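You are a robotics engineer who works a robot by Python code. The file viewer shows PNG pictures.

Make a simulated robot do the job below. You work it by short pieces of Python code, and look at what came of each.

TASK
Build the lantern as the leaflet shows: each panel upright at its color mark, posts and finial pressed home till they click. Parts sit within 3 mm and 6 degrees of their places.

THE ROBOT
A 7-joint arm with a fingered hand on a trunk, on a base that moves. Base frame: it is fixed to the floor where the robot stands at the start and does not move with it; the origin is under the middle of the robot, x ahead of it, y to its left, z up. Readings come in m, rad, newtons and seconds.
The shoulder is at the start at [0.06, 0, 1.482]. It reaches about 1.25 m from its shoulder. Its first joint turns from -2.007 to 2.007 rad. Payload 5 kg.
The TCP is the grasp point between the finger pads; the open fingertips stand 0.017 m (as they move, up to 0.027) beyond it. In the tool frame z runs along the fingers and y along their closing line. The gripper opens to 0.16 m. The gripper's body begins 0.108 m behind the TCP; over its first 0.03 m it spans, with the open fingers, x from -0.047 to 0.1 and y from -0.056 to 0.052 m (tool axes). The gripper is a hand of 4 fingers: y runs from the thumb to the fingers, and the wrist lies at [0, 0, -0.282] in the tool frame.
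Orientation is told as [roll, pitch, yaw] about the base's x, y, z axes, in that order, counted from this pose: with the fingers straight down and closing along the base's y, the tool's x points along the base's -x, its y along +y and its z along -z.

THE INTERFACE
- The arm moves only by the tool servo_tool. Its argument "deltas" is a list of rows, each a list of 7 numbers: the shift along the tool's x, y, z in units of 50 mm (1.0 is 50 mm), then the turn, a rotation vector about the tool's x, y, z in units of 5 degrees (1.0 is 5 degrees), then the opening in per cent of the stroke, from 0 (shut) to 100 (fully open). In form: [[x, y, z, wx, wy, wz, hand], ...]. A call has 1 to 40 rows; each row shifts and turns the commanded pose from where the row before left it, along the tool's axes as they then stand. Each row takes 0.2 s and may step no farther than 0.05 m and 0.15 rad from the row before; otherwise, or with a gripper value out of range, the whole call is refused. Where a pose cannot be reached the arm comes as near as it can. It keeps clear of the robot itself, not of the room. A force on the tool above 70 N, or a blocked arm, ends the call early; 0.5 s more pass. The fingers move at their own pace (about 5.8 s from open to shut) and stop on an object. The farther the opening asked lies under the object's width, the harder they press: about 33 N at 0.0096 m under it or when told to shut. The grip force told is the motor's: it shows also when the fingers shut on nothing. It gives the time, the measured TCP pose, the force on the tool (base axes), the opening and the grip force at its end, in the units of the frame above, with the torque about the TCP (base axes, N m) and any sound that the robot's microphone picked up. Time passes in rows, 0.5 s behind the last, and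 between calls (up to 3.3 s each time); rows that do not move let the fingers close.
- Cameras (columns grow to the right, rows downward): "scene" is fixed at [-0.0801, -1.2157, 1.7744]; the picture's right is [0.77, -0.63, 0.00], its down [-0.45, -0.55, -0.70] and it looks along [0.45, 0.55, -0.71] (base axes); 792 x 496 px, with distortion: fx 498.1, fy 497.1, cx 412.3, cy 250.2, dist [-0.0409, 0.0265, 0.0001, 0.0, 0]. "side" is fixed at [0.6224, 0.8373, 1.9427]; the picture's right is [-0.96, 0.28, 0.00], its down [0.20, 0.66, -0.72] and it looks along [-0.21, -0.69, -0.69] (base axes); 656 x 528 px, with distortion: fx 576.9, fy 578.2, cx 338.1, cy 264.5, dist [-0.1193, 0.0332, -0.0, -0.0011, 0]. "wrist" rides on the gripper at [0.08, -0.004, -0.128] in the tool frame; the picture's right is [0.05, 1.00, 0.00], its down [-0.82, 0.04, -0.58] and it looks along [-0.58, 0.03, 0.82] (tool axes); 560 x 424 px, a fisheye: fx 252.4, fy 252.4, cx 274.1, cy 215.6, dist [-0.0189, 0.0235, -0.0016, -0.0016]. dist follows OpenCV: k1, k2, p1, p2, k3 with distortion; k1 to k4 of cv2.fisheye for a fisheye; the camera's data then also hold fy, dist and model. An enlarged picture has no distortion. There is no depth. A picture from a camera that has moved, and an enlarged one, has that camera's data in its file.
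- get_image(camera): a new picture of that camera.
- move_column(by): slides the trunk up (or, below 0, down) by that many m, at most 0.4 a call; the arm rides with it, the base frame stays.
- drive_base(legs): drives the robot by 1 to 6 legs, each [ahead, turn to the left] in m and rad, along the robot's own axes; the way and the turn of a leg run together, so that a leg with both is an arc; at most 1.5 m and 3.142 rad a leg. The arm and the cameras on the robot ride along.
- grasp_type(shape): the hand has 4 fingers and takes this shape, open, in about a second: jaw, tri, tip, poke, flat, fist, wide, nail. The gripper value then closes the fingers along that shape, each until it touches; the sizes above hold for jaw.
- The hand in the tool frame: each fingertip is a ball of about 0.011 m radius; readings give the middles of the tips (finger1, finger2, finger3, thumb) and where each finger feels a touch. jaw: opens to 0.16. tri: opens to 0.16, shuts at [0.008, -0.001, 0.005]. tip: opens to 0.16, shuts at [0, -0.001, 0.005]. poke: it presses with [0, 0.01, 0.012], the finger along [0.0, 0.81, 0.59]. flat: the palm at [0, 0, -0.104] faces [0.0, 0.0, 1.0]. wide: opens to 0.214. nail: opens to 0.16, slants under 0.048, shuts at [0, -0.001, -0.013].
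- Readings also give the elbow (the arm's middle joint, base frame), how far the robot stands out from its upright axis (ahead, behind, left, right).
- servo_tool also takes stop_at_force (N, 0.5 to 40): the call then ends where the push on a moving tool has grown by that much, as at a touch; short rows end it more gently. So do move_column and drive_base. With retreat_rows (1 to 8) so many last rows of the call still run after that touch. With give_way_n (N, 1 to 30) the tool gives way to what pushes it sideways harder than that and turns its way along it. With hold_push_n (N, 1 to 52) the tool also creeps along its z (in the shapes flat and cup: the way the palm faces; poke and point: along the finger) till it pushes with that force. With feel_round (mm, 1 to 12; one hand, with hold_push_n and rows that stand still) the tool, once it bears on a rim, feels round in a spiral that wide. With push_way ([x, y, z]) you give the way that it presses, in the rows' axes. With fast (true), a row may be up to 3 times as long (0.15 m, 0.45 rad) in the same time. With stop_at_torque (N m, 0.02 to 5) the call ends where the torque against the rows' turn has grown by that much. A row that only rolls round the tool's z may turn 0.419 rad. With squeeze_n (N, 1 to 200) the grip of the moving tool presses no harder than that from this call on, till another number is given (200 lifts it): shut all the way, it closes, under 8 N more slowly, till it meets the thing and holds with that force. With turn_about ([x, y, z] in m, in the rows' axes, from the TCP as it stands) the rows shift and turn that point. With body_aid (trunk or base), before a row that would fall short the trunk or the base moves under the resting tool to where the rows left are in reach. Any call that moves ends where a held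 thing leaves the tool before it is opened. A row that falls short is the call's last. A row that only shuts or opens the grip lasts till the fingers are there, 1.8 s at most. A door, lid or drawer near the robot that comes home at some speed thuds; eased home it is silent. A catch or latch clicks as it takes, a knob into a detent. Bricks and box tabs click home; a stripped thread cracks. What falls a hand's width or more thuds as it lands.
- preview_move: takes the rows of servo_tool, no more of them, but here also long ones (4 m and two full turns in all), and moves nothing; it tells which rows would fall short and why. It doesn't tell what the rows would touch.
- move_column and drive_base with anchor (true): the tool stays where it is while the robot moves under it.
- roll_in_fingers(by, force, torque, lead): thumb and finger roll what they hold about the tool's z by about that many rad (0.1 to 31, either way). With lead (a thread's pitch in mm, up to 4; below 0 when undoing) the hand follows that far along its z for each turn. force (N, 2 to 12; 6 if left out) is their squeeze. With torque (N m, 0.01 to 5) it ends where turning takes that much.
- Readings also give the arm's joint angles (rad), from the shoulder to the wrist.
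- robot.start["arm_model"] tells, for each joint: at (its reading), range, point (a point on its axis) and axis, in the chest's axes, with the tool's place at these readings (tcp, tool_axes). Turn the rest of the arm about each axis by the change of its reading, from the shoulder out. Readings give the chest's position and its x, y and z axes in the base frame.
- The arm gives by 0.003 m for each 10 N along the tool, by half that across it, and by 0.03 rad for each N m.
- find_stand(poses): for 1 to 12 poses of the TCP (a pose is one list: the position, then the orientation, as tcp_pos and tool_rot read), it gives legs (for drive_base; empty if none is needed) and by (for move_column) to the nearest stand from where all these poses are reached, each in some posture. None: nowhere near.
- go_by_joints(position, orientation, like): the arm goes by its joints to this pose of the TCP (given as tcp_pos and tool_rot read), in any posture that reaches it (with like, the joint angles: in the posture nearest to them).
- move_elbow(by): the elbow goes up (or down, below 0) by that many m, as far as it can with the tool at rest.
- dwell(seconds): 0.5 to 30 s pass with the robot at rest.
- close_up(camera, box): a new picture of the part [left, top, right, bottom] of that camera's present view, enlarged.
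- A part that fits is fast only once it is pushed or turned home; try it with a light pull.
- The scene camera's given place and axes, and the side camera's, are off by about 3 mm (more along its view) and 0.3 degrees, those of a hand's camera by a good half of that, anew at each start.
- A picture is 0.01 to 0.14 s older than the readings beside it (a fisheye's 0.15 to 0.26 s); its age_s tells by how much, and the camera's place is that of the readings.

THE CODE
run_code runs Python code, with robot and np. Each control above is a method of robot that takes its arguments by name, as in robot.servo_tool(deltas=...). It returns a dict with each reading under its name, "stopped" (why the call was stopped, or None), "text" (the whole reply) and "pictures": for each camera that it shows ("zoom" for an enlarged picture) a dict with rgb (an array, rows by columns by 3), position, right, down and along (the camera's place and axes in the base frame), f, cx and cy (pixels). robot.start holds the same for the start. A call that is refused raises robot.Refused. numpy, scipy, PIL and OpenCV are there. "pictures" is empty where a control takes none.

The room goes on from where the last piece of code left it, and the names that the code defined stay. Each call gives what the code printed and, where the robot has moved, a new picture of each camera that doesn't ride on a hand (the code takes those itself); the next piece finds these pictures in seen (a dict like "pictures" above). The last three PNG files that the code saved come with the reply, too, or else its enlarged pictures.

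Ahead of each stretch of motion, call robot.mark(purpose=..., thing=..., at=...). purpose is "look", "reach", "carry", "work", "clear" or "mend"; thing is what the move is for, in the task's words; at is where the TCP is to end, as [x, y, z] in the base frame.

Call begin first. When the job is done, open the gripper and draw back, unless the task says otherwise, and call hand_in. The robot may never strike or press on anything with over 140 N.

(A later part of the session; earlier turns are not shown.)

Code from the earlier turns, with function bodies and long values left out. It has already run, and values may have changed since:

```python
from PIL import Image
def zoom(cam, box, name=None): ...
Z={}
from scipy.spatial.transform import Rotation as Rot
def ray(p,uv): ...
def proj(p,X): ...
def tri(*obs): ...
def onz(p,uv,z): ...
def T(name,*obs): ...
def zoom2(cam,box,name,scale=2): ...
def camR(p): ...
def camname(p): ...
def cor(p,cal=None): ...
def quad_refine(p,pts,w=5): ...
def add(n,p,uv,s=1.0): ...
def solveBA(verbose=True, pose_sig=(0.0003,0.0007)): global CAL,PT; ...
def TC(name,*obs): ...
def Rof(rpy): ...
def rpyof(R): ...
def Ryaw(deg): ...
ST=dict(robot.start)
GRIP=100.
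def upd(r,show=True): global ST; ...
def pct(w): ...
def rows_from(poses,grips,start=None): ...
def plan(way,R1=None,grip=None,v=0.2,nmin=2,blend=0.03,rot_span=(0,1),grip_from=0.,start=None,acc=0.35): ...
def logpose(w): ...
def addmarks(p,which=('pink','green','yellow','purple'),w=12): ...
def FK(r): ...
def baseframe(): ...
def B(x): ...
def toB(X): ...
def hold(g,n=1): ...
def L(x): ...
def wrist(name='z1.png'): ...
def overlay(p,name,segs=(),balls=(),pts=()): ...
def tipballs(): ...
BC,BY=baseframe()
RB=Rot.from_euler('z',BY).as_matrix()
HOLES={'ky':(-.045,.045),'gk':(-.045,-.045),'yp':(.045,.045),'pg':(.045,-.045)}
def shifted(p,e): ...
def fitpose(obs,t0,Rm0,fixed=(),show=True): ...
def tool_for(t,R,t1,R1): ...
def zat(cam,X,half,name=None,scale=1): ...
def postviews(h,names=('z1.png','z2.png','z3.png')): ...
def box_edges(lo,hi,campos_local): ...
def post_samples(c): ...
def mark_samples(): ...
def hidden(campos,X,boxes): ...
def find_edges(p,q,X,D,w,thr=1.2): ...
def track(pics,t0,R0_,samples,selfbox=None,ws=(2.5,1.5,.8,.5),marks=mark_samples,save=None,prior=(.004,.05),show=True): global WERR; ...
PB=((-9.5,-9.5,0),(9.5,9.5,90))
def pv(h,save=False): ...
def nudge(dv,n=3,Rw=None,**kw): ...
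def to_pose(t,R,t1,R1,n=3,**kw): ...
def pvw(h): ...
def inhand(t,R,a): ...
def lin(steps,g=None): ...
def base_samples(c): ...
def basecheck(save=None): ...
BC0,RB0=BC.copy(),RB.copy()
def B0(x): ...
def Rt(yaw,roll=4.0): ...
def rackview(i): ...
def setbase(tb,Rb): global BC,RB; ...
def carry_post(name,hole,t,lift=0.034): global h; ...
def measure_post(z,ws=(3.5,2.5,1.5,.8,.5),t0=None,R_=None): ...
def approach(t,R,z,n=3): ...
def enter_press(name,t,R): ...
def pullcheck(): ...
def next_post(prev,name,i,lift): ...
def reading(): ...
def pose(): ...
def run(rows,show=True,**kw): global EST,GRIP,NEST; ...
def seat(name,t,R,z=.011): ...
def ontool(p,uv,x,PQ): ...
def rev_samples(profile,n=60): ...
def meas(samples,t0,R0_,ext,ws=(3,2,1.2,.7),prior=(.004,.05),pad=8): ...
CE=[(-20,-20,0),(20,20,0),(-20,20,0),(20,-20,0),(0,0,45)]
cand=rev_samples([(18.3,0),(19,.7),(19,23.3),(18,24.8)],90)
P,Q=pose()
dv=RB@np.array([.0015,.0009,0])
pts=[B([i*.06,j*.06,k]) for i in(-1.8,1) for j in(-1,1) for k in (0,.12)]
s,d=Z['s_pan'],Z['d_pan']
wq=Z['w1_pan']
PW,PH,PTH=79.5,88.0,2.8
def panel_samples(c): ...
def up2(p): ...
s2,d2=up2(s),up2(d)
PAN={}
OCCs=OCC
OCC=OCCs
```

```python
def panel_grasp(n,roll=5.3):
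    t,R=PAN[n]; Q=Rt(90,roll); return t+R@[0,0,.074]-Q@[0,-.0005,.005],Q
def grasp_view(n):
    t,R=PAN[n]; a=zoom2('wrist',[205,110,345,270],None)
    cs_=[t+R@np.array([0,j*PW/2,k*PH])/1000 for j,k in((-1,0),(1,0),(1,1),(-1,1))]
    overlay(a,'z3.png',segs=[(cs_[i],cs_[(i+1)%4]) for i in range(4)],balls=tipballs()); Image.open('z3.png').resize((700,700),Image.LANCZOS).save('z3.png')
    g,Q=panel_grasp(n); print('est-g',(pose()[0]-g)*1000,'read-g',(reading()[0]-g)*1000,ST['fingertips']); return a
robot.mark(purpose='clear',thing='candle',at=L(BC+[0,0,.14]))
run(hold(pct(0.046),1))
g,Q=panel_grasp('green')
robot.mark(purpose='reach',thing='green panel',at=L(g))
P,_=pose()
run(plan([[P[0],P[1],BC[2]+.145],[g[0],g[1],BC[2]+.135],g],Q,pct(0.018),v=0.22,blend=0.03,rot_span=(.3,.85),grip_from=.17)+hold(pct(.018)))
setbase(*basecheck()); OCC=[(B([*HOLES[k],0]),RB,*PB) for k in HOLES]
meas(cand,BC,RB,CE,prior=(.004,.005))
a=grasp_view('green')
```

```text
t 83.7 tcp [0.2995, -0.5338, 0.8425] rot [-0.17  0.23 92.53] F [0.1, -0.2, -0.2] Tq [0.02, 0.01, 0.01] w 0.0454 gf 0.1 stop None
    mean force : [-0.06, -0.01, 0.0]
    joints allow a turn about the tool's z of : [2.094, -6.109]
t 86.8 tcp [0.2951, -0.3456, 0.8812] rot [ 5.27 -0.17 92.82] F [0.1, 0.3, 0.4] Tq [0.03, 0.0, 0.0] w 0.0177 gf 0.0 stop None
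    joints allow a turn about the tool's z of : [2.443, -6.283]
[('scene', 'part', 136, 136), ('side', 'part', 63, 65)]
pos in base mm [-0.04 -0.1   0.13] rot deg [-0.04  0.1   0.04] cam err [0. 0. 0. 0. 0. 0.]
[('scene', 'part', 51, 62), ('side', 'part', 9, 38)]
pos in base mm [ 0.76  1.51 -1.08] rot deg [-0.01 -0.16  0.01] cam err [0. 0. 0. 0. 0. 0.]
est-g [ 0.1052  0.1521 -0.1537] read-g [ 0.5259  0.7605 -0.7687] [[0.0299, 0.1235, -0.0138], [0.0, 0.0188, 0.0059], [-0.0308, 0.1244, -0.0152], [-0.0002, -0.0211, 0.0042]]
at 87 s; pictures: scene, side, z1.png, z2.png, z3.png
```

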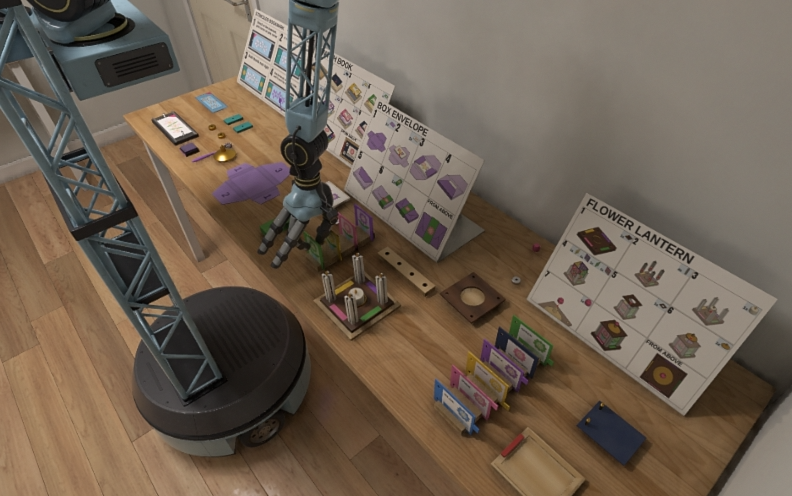

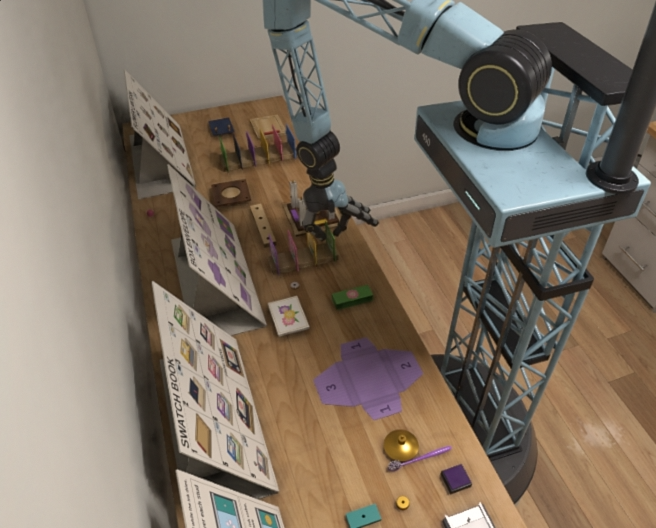

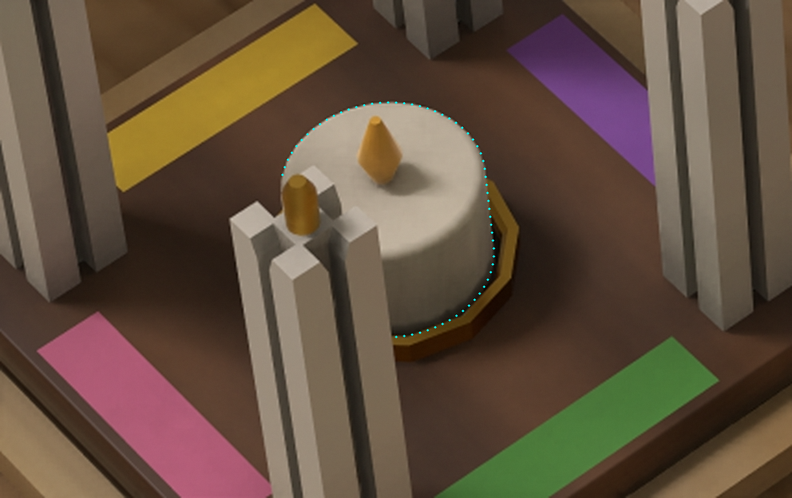

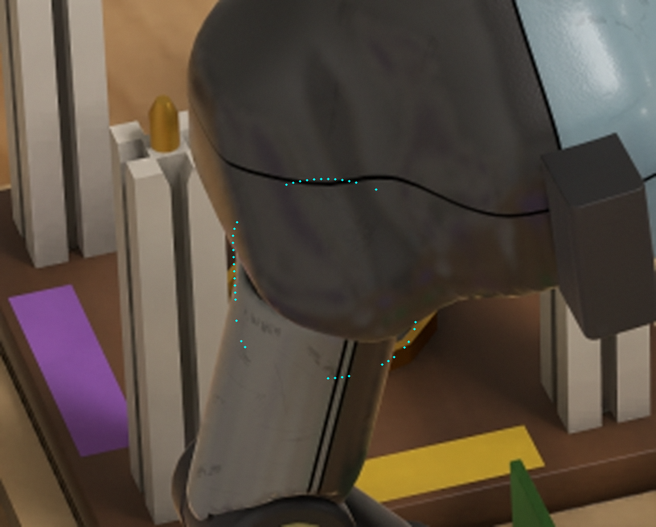

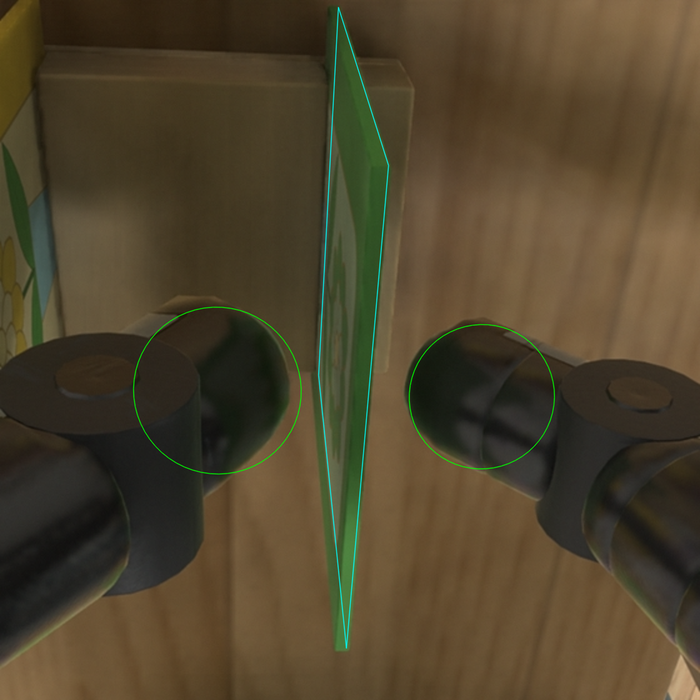

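```python
SLOT={'green':((0,-.045),90),'yellow':((0,.045),-90),'pink':((-.045,0),0),'purple':((.045,0),179.9)}
PE=[(0,-42,-10),(0,42,-10),(0,-42,90),(0,42,90)]
def slot(n,z=0): return B([*SLOT[n][0],z]), RB@Rot.from_euler('z',SLOT[n][1],degrees=True).as_matrix()
def carry_panel(n,zh=.106,tilt=0.0):
    run(hold(0,1),squeeze_n=20); print(ST['fingertips'])
    t,R=PAN[n]; t1,R1=slot(n,zh); P0,Q0=pose()
    if tilt:
        piv=t+R@[0,0,.074]; D=Rot.from_rotvec(np.radians(tilt)*R[:,1]).as_matrix(); t=piv+D@(t-piv); R=D@R
    P1,Q1=tool_for(t,R,t1,R1)
    robot.mark(purpose='carry',thing=n+' panel',at=L(P1-[0,0,zh]))
    zt=P1[2]+.016
    rows=plan([[P0[0],P0[1],zt],[P1[0],P1[1],zt],P1],Q1,v=0.2,blend=0.05,rot_span=(.2,.97))
    print('turn',np.array(rows)[:,5].sum()*5)
    run(rows+hold(0,2))
    return t1,R1
t1,R1=carry_panel('green')
t,R=meas(panel_samples,t1,R1,PE,ws=(5,3,2,1.2,.6))
a=zoom2('wrist',[185,60,365,280],None); Image.fromarray(a['rgb']).resize((800,800),Image.LANCZOS).save('z3.png')
```

```text
t 88.1 tcp [0.2948, -0.3456, 0.8811] rot [ 5.27 -0.17 92.82] F [-1.3, -0.2, 0.1] Tq [0.02, -0.02, 0.01] w 0.0 gf 20.3 stop None
    mean force : [-0.03, 0.01, 0.05]
    touch : [None, [-0.0001, 0.0009, 0.0055], None, [0.0004, -0.0012, 0.0042]]
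    joints allow a turn about the tool's z of : [2.443, -6.283]
[[0.0297, 0.119, -0.0094], [0.0001, 0.0095, 0.0063], [-0.0298, 0.1188, -0.0106], [-0.0003, -0.0109, 0.0042]]
turn -90.02647695114915
t 93.1 tcp [0.3005, -0.5771, 1.0016] rot [   4.18    0.29 -177.1 ] F [0.1, 0.3, -0.1] Tq [-0.01, 0.04, 0.02] w 0.0 gf 20.1 stop None
    mean force : [-0.38, -0.01, -0.2]
    touch : [None, [0.0001, 0.0004, 0.0045], None, [-0.0001, 0.0, 0.0034]]
    joints allow a turn about the tool's z of : [3.665, -4.363]
[('scene', 'part', 44, 59), ('side', 'part', 55, 73)]
pos in base mm [ -0.85 -45.   109.17] rot deg [ 1.69 -0.53 90.06] cam err [0. 0. 0. 0. 0. 0.]
at 93 s; pictures: scene, side, z1.png, z2.png, z3.png
```

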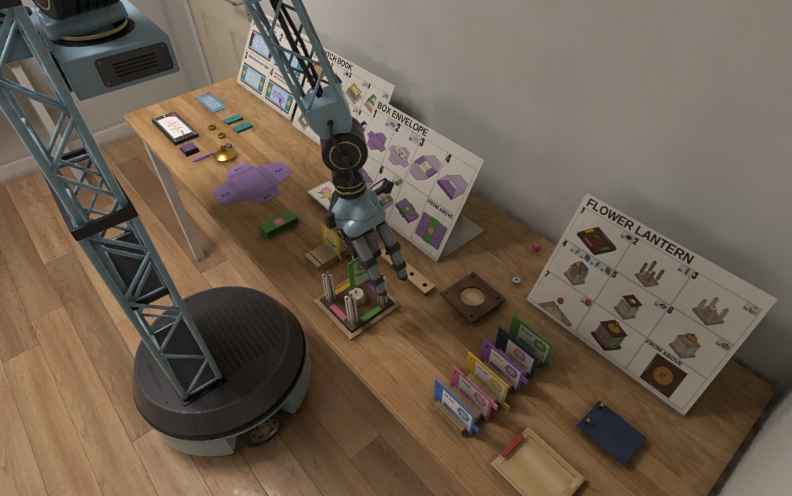

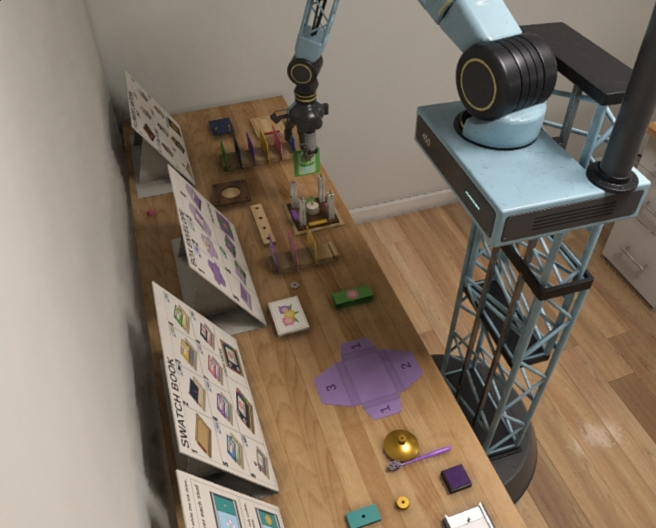

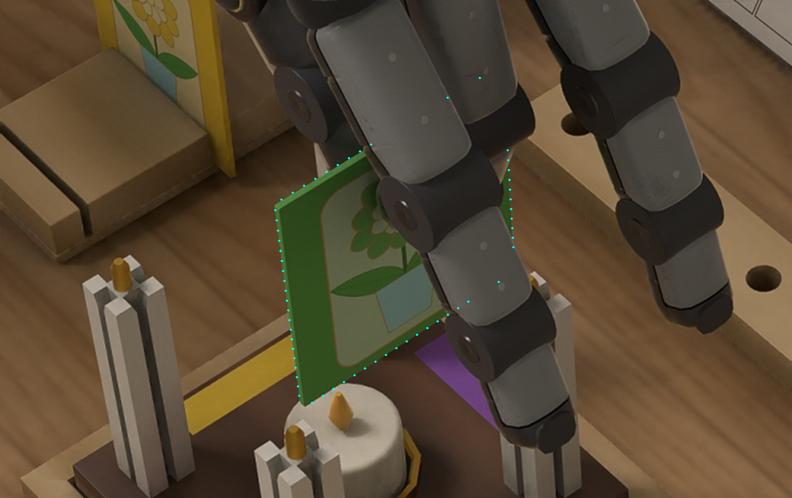

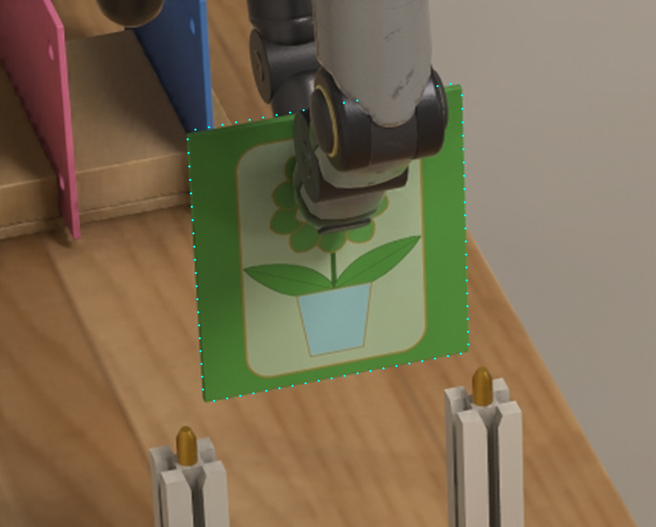

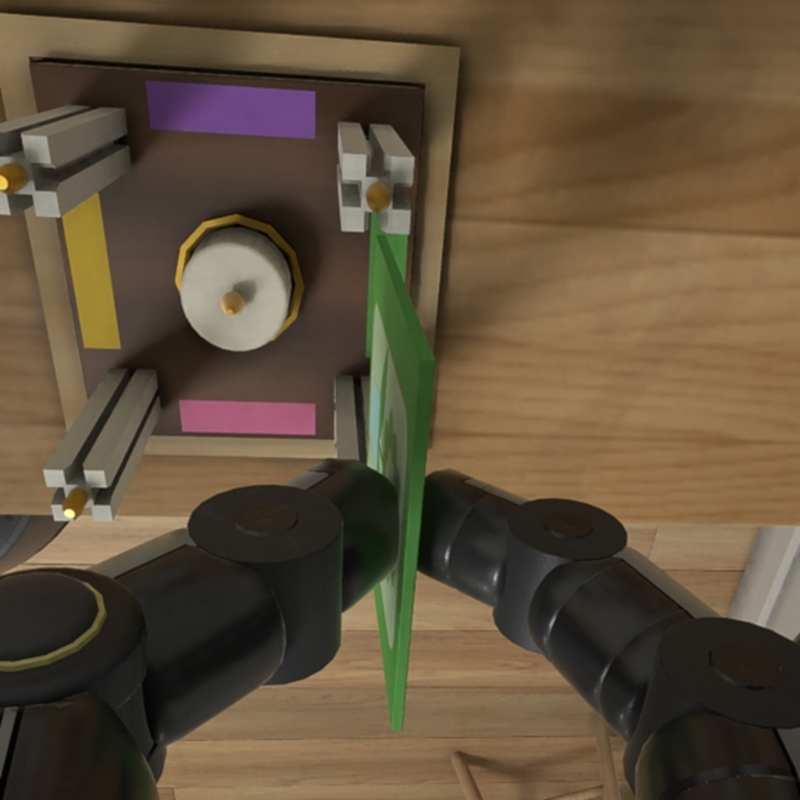

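```python
def panel_down(n,t,R,z=.0935):
    t1,R1=slot(n,z); P1,Q1=tool_for(t,R,t1,R1)
    run(plan([P1],Q1,nmin=4,v=0.05)+hold(0,2))
    t,R=meas(panel_samples,t1,R1,PE,ws=(3,2,1.2,.6))
    print('corner err mm (normal, along, up)',[((t+R@[0,j*PW/2000,0]-t1-R1@[0,j*PW/2000,0])@R1*1000).round(2) for j in(-1,1)])
    return t,R
t,R=panel_down('green',t,R)
a=zoom2('wrist',[225,70,325,200],None); Image.fromarray(a['rgb']).resize((700,700),Image.LANCZOS).save('z3.png')
```

```text
t 94.5 tcp [0.3017, -0.5758, 0.9862] rot [   5.67   -0.46 -177.16] F [0.0, 0.2, 0.8] Tq [-0.01, 0.0, -0.02] w 0.0 gf 20.2 stop None
    mean force : [-0.16, -0.15, -0.14]
    touch : [None, [-0.0011, 0.0013, 0.0046], None, [0.0001, -0.001, 0.0036]]
    joints allow a turn about the tool's z of : [3.665, -4.538]
[('scene', 'part', 40, 47), ('side', 'part', 72, 72)]
pos in base mm [ -0.29 -44.83  93.93] rot deg [-0.68  0.45 89.95] cam err [0. 0. 0. 0. 0. 0.]
corner err mm (normal, along, up) [array([0.13, 0.29, 0.12]), array([0.21, 0.29, 0.74])]
at 94 s; pictures: scene, side, z1.png, z2.png, z3.png
```

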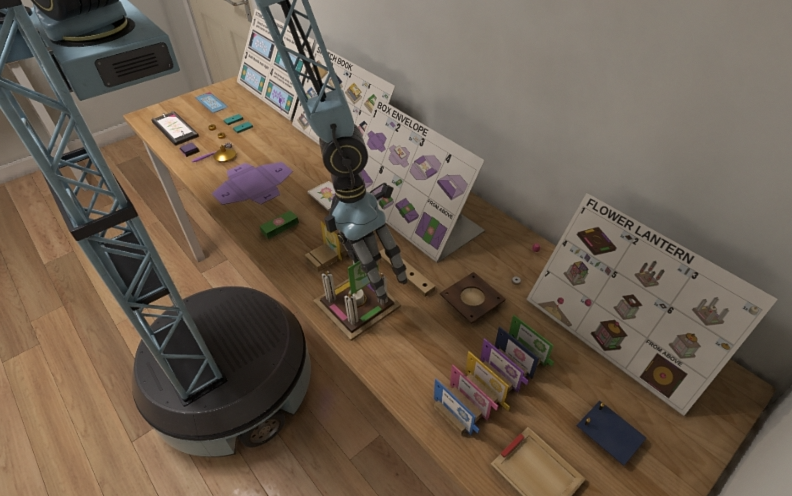

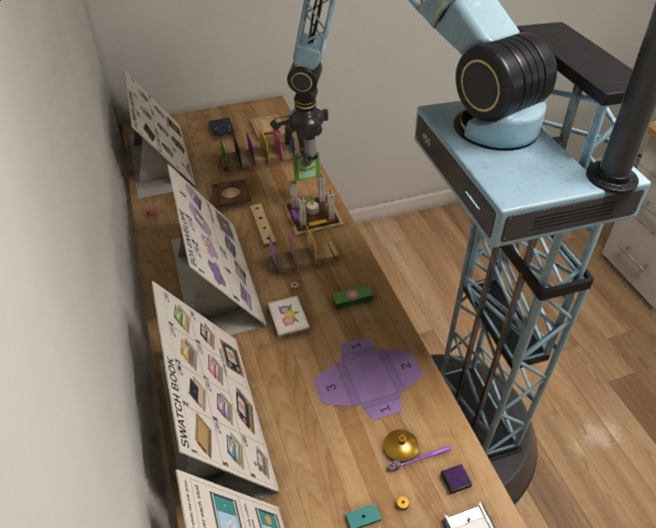

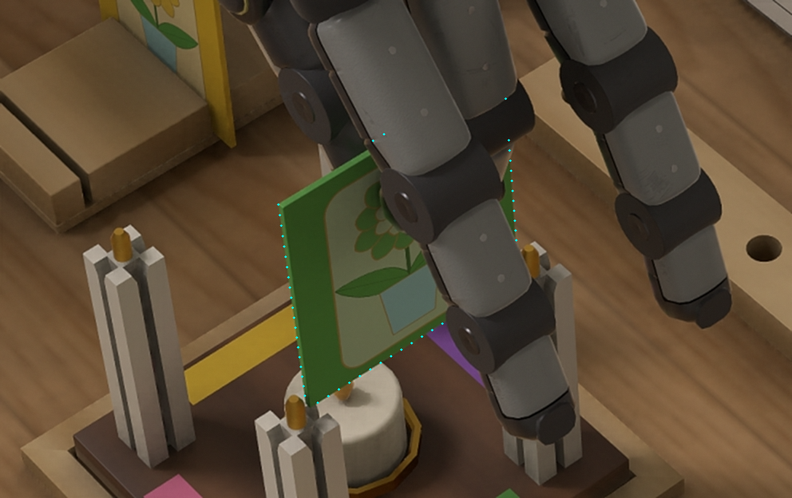

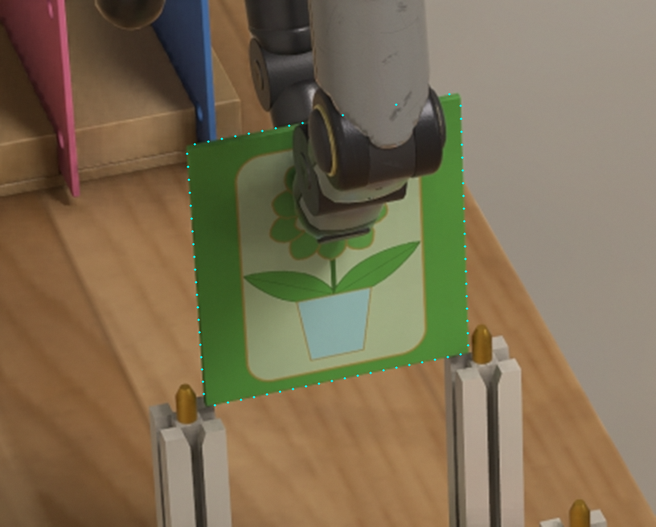

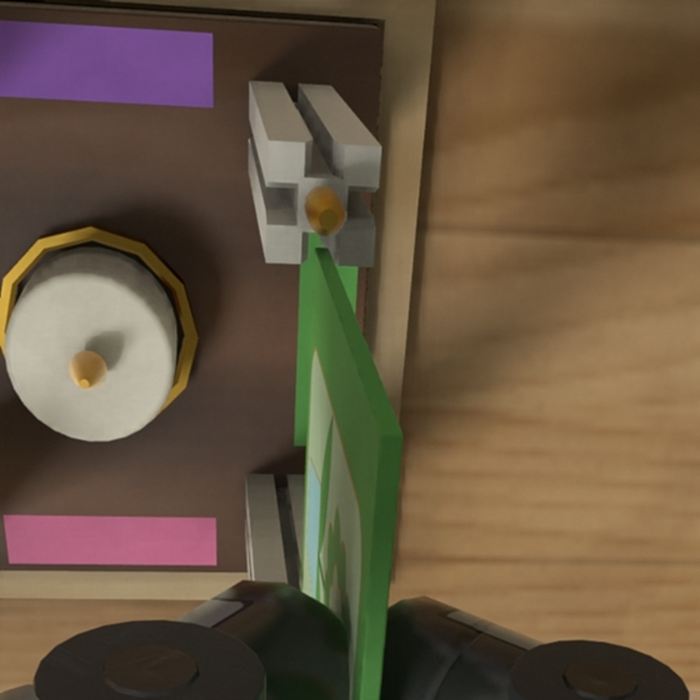

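```python
def panel_in(n,t,R):
    t1,R1=slot(n); robot.mark(purpose='work',thing=n+' panel',at=L(t1+[0,0,.079]))
    e0=(t1-t)[:2]; e1=-(R@[0,0,.074])[:2]*.7; z=t[2]-t1[2]
    dz=[.002,.003,.003,.003]; rest=z-sum(dz)-.003; k=int(np.ceil(rest/.005))
    steps=[[*e0,-dz[0]]]+[[0,0,-v] for v in dz[1:]]+[[*(e1/k),-rest/k]]*k+[[0,0,-.002],[0,0,-.001],[0,0,-.0008]]+[[0,0,0]]*2
    r=run(lin(steps),stop_at_force=4)
    zz=reading()[0][2]-t1[2]-.077
    return meas(panel_samples,t1+[0,0,zz if zz>.005 else 0],R1,PE,ws=(3,2,1.2,.6),prior=(.001,.005))
t,R=panel_in('green',t,R)
wrist(None); a=zoom2('wrist',[185,60,365,280],None); Image.fromarray(a['rgb']).resize((800,800),Image.LANCZOS).save('z3.png')
```

```text
t 99.9 tcp [0.3023, -0.5766, 0.893] rot [   5.67   -0.46 -177.16] F [0.4, 0.5, 1.5] Tq [-0.01, -0.02, 0.0] w 0.0 gf 20.1 stop stopped in row 24: the force on the tool changed by as much as was asked; the commanded pose now lies on the row's line, as far along as the tool got
    touch : [None, [-0.0002, 0.0011, 0.0048], None, [0.0002, -0.0009, 0.0036]]
    joints allow a turn about the tool's z of : [3.84, -4.538]
    stopped in row 24 : the force on the tool changed by as much as was asked; the commanded pose now lies on the row's line, as far along as the tool got
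[('scene', 'part', 17, 19), ('side', 'part', 13, 13)]
pos in base mm [ -0.01 -44.91  -0.39] rot deg [ 0.67  1.05 90.75] cam err [0. 0. 0. 0. 0. 0.]
cam in tool [ 0.0795 -0.0043 -0.128 ] [-28.1162 -26.7677  84.1306]
at 100 s; pictures: scene, side, z1.png, z2.png, z3.png
```

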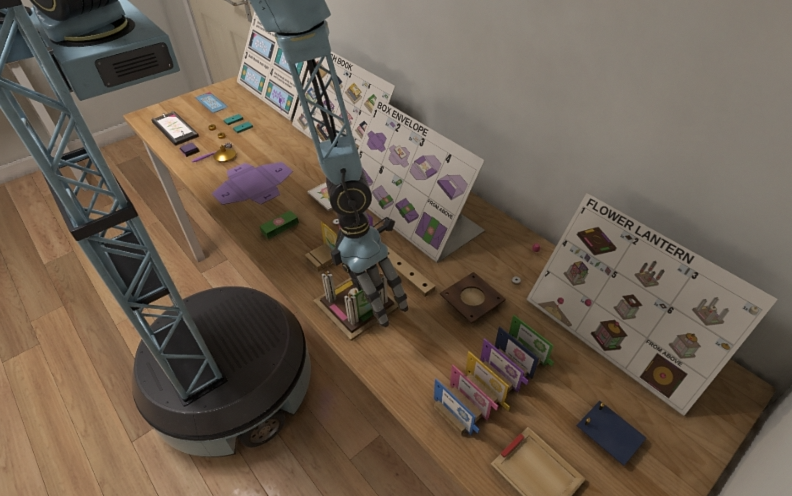

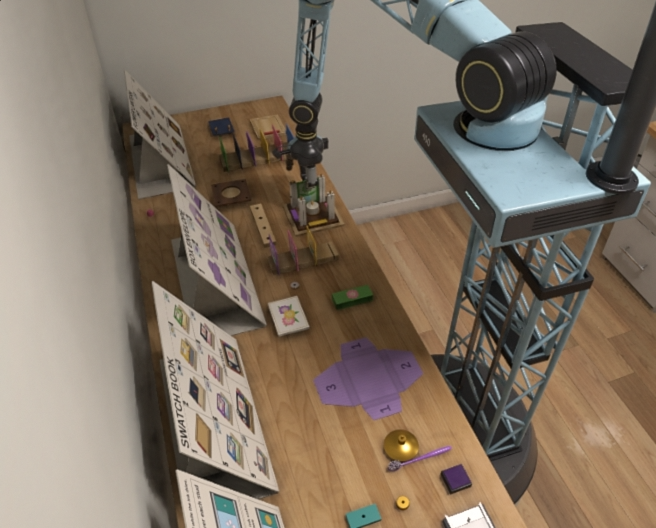

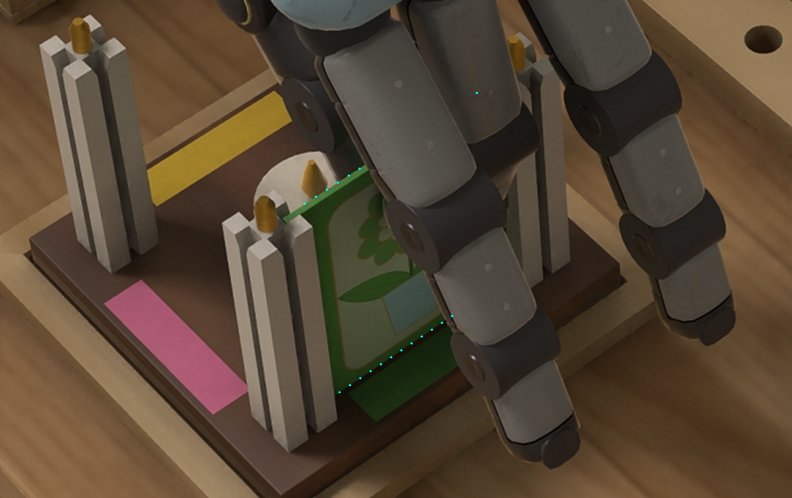

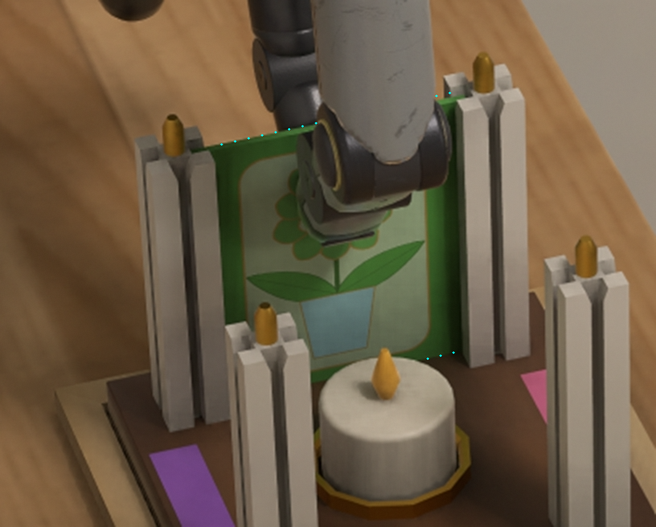

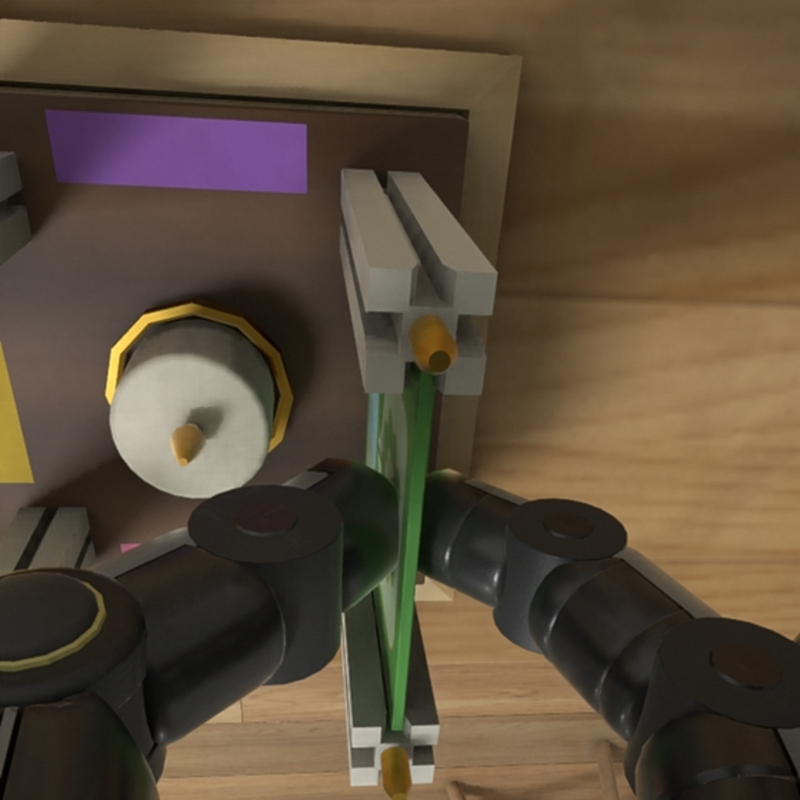

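```python
def panel_grasp(n,roll=6.2):
    t,R=PAN[n]; Q=Rt(90,roll); return t+R@[0,0,.074]-Q@[0,-.0005,.005],Q
PNB=((-1.5,-40,0),(1.5,40,88)); DONE=[]
def setocc():
    global OCC
    OCC=[(B([*HOLES[k],0]),RB,*PB) for k in HOLES]+[(*slot(k),*PNB) for k in DONE]
def next_panel(prev,n):
    DONE.append(prev); setocc()
    robot.mark(purpose='clear',thing=prev+' panel',at=L(slot(prev,.14)[0]))
    run(hold(pct(0.018),1))
    g,Q=panel_grasp(n)
    robot.mark(purpose='reach',thing=n+' panel',at=L(g))
    P,_=pose()
    run(plan([[P[0],P[1],BC[2]+.145],[g[0],g[1],BC[2]+.14],g],Q,v=0.22,blend=0.03,rot_span=(.13,.8))+hold(GRIP))
    setbase(*basecheck()); setocc()
    return grasp_view(n)
a=next_panel('green','yellow')
```

```text
t 101.6 tcp [0.3021, -0.5767, 0.8925] rot [   5.67   -0.46 -177.16] F [-0.1, -0.5, -0.2] Tq [-0.01, -0.02, -0.01] w 0.0196 gf 0.0 stop None
    mean force : [0.03, 0.05, 0.87]
    joints allow a turn about the tool's z of : [3.84, -4.538]
t 106.9 tcp [0.3514, -0.3441, 0.8815] rot [ 6.25  0.11 92.48] F [0.3, 0.1, 0.5] Tq [0.02, -0.01, 0.01] w 0.0196 gf 0.0 stop None
    joints allow a turn about the tool's z of : [2.618, -6.283]
[('scene', 'part', 120, 120), ('side', 'part', 35, 37)]
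pos in base mm [-0.05 -0.07  0.21] rot deg [-0.08  0.04 -0.01] cam err [0. 0. 0. 0. 0. 0.]
est-g [ 0.0966  0.1744 -0.1792] read-g [ 0.2898  0.5232 -0.5375] [[0.0296, 0.1225, -0.0131], [-0.0003, 0.0192, 0.0055], [-0.0303, 0.1231, -0.013], [0.0003, -0.0224, 0.0041]]
at 107 s; pictures: scene, side, z3.png
```

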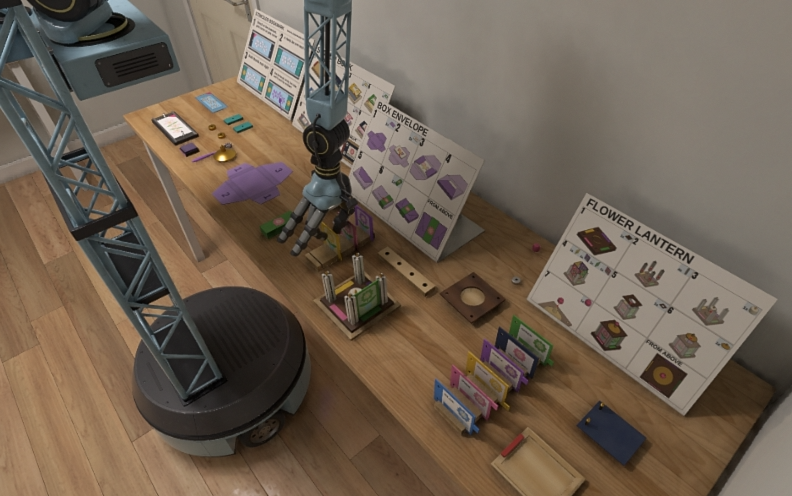

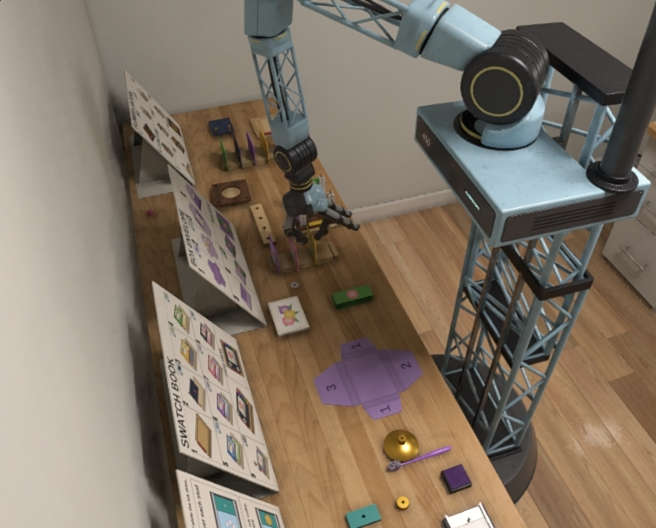

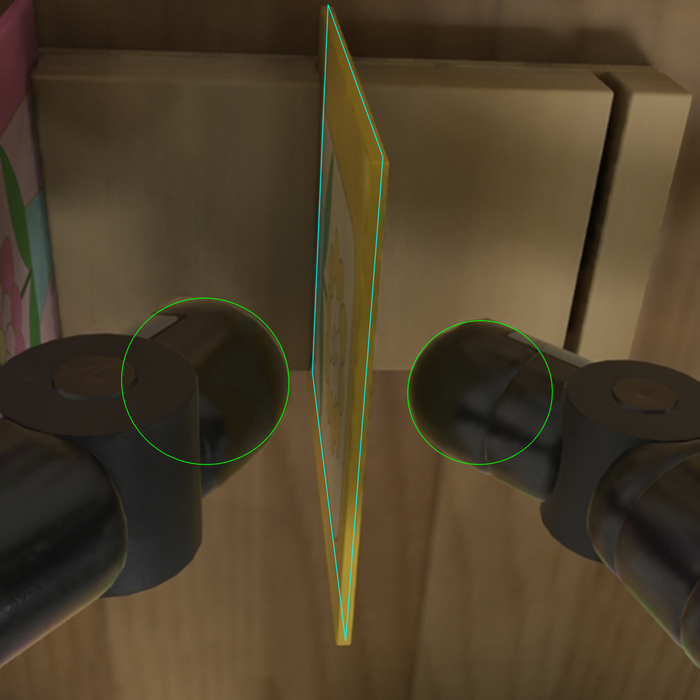

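```python
def wv(box=(185,60,365,280)):
    a=zoom2('wrist',list(box),None); Image.fromarray(a['rgb']).resize((760,760),Image.LANCZOS).save('z3.png'); return a
t1,R1=carry_panel('yellow')
t,R=meas(panel_samples,t1,R1,PE,ws=(5,3,2,1.2,.6)); a=wv()
```

```text
t 108.8 tcp [0.3513, -0.3445, 0.8816] rot [ 6.25  0.11 92.48] F [-0.2, -0.2, 0.0] Tq [0.02, 0.01, 0.05] w 0.0003 gf 20.2 stop None
    mean force : [-0.27, 0.16, 0.04]
    touch : [None, [-0.0001, 0.0011, 0.0043], None, [-0.0004, -0.0007, 0.0041]]
    joints allow a turn about the tool's z of : [2.618, -6.283]
[[0.0304, 0.1093, -0.0026], [0.0005, 0.0097, 0.005], [-0.0297, 0.1066, -0.0009], [0.0002, -0.0111, 0.0034]]
turn 89.2535391316575
t 113.8 tcp [0.2965, -0.4876, 1.0019] rot [5.04 0.4  2.81] F [0.1, 0.0, -0.8] Tq [-0.02, 0.07, -0.01] w 0.0003 gf 20.1 stop None
    mean force : [0.26, -0.41, -0.4]
    touch : [None, [0.0, 0.0014, 0.0052], None, [0.0002, -0.0008, 0.0038]]
    joints allow a turn about the tool's z of : [0.524, -6.283]
[('scene', 'part', 52, 65), ('side', 'part', 40, 55)]
pos in base mm [ -0.24  43.15 107.85] rot deg [ -0.14   0.28 -89.8 ] cam err [0. 0. 0. 0. 0. 0.]
at 114 s; pictures: scene, side, z1.png, z2.png, z3.png
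```

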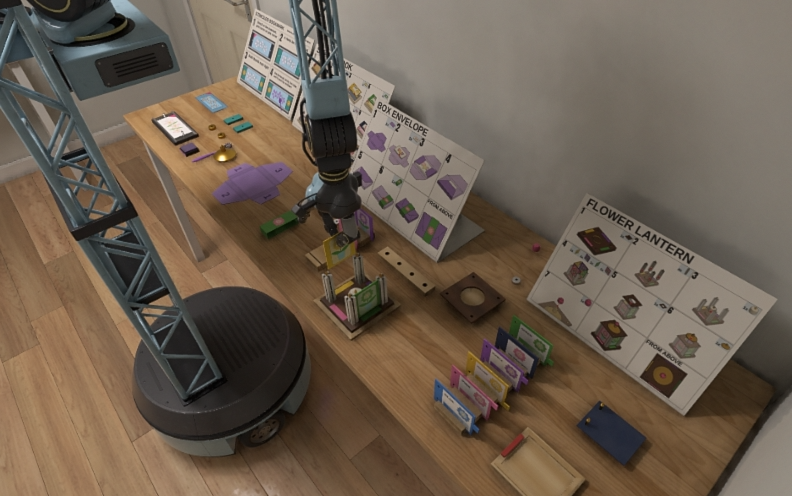

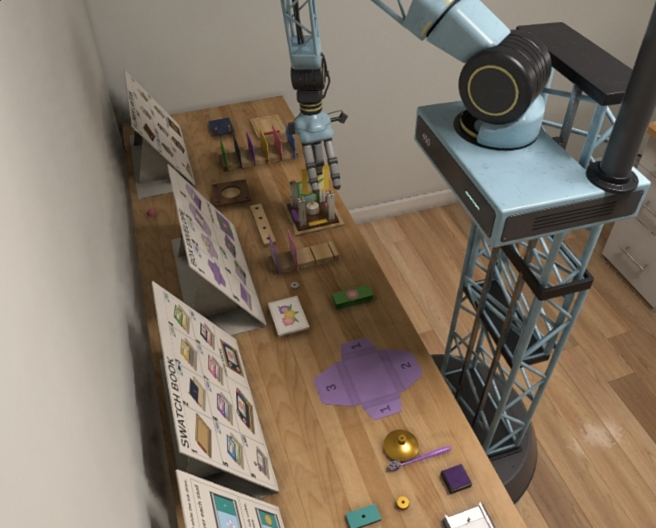

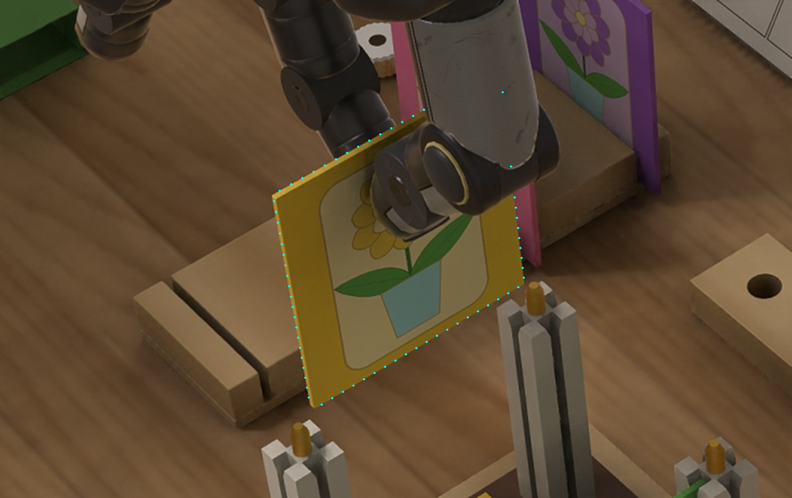

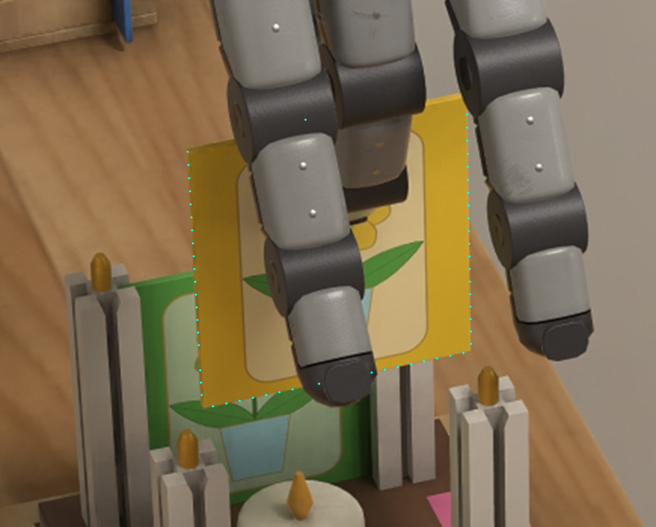

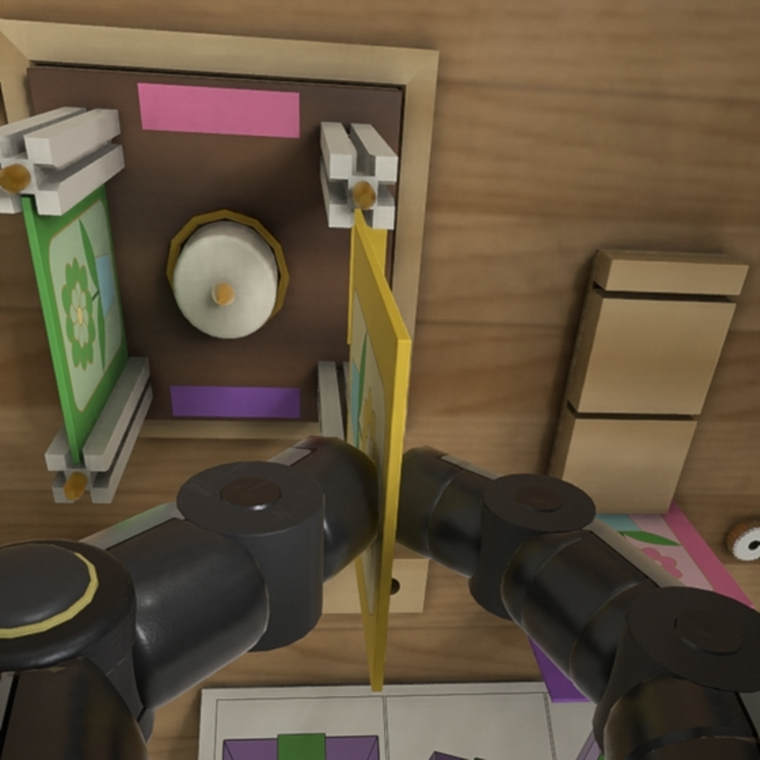

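```python
def cornererr(n,t,R):
    t1,R1=slot(n); return np.abs([((t+R@[0,j*PW/2000,0]-t1-R1@[0,j*PW/2000,0])@R1*1000)[:2] for j in(-1,1)]).max()
t,R=panel_down('yellow',t,R)
if cornererr('yellow',t,R)<0.9: t,R=panel_in('yellow',t,R)
a=wv()
```

```text
t 115.4 tcp [0.2976, -0.4861, 0.9856] rot [ 5.21 -0.4   2.41] F [0.8, -0.3, -0.9] Tq [0.01, 0.01, 0.02] w 0.0003 gf 20.3 stop None
    mean force : [-0.07, -0.03, -0.19]
    touch : [None, [-0.0003, 0.0019, 0.0048], None, [-0.0007, -0.0014, 0.0046]]
    joints allow a turn about the tool's z of : [0.524, -6.283]
[('scene', 'part', 57, 65), ('side', 'part', 42, 56)]
pos in base mm [ 0.3  45.66 92.91] rot deg [ -0.04  -0.27 -90.26] cam err [0. 0. 0. 0. 0. 0.]
corner err mm (normal, along, up) [array([-0.84,  0.3 , -0.78]), array([-0.49,  0.3 , -0.41])]
t 120.6 tcp [0.2984, -0.4867, 0.894] rot [ 5.21 -0.4   2.41] F [-0.2, 0.1, 1.0] Tq [-0.01, 0.04, 0.0] w 0.0003 gf 20.1 stop None
    mean force : [-0.23, 0.36, 0.39]
    touch : [None, [0.0002, 0.0009, 0.0054], None, [-0.0003, -0.0011, 0.005]]
    joints allow a turn about the tool's z of : [0.524, -6.283]
[('scene', 'part', 29, 30), ('side', 'part', 20, 29)]
pos in base mm [ 0.   45.38  0.29] rot deg [ -0.04   0.13 -89.97] cam err [0. 0. 0. 0. 0. 0.]
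at 121 s; pictures: scene, side, z1.png, z2.png, z3.png
```

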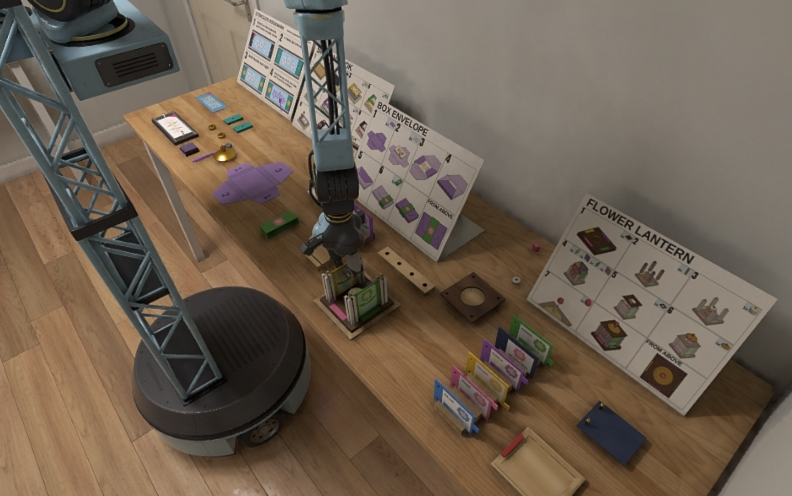

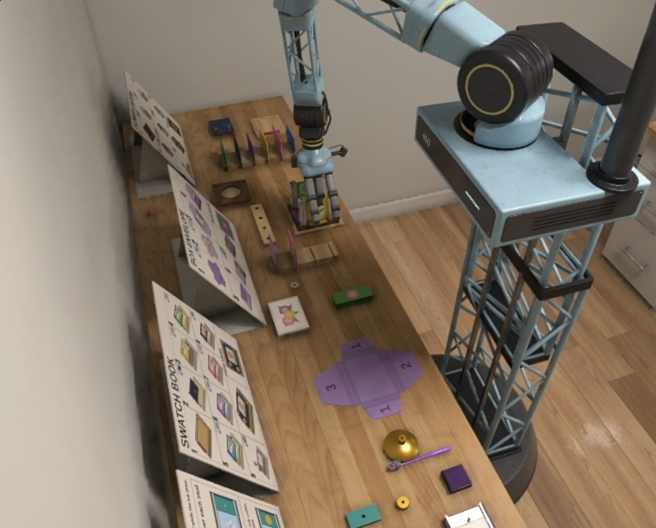

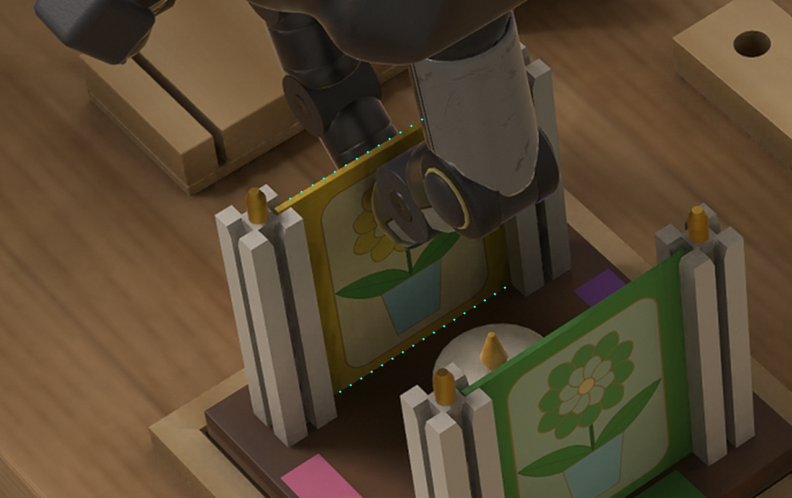

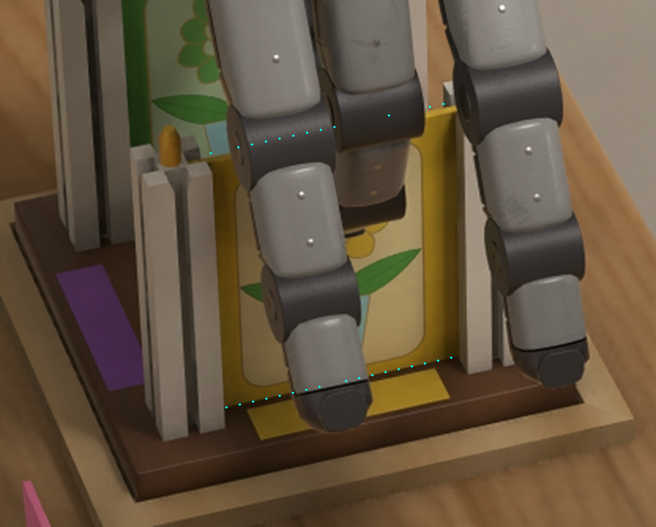

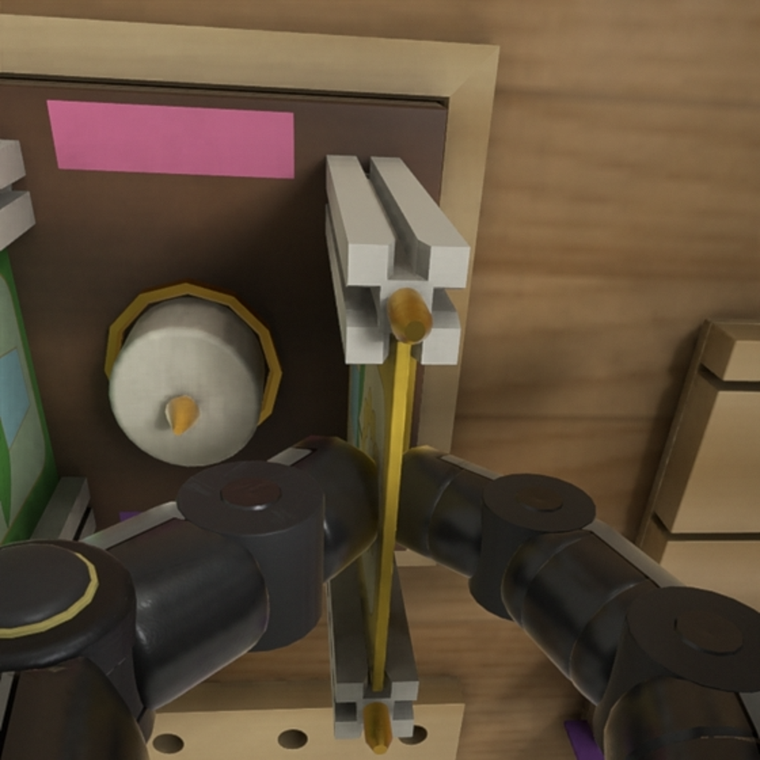

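```python
PH=87.0
a=next_panel('yellow','pink')
```

```text
t 122.3 tcp [0.2981, -0.4861, 0.8943] rot [ 5.21 -0.4   2.41] F [-0.5, 0.0, -0.7] Tq [0.01, 0.03, 0.03] w 0.0198 gf 0.0 stop None
    mean force : [-0.09, -0.03, 0.54]
    joints allow a turn about the tool's z of : [0.524, -6.283]
t 127.7 tcp [0.404, -0.3404, 0.8811] rot [ 6.3   0.17 92.7 ] F [0.4, 1.1, -0.2] Tq [-0.01, 0.01, -0.01] w 0.0198 gf 0.1 stop None
    joints allow a turn about the tool's z of : [1.92, -6.283]
[('scene', 'part', 88, 88), ('side', 'part', 21, 31)]
pos in base mm [0.13 0.77 0.11] rot deg [-0.02 -0.02 -0.13] cam err [0. 0. 0. 0. 0. 0.]
est-g [-0.2857  0.3064 -0.266 ] read-g [-1.4285  1.5322 -1.3301] [[0.0304, 0.1249, -0.0153], [-0.0001, 0.0204, 0.0069], [-0.0295, 0.1216, -0.0127], [0.0003, -0.0224, 0.0038]]
at 128 s; pictures: scene, side, z3.png
```

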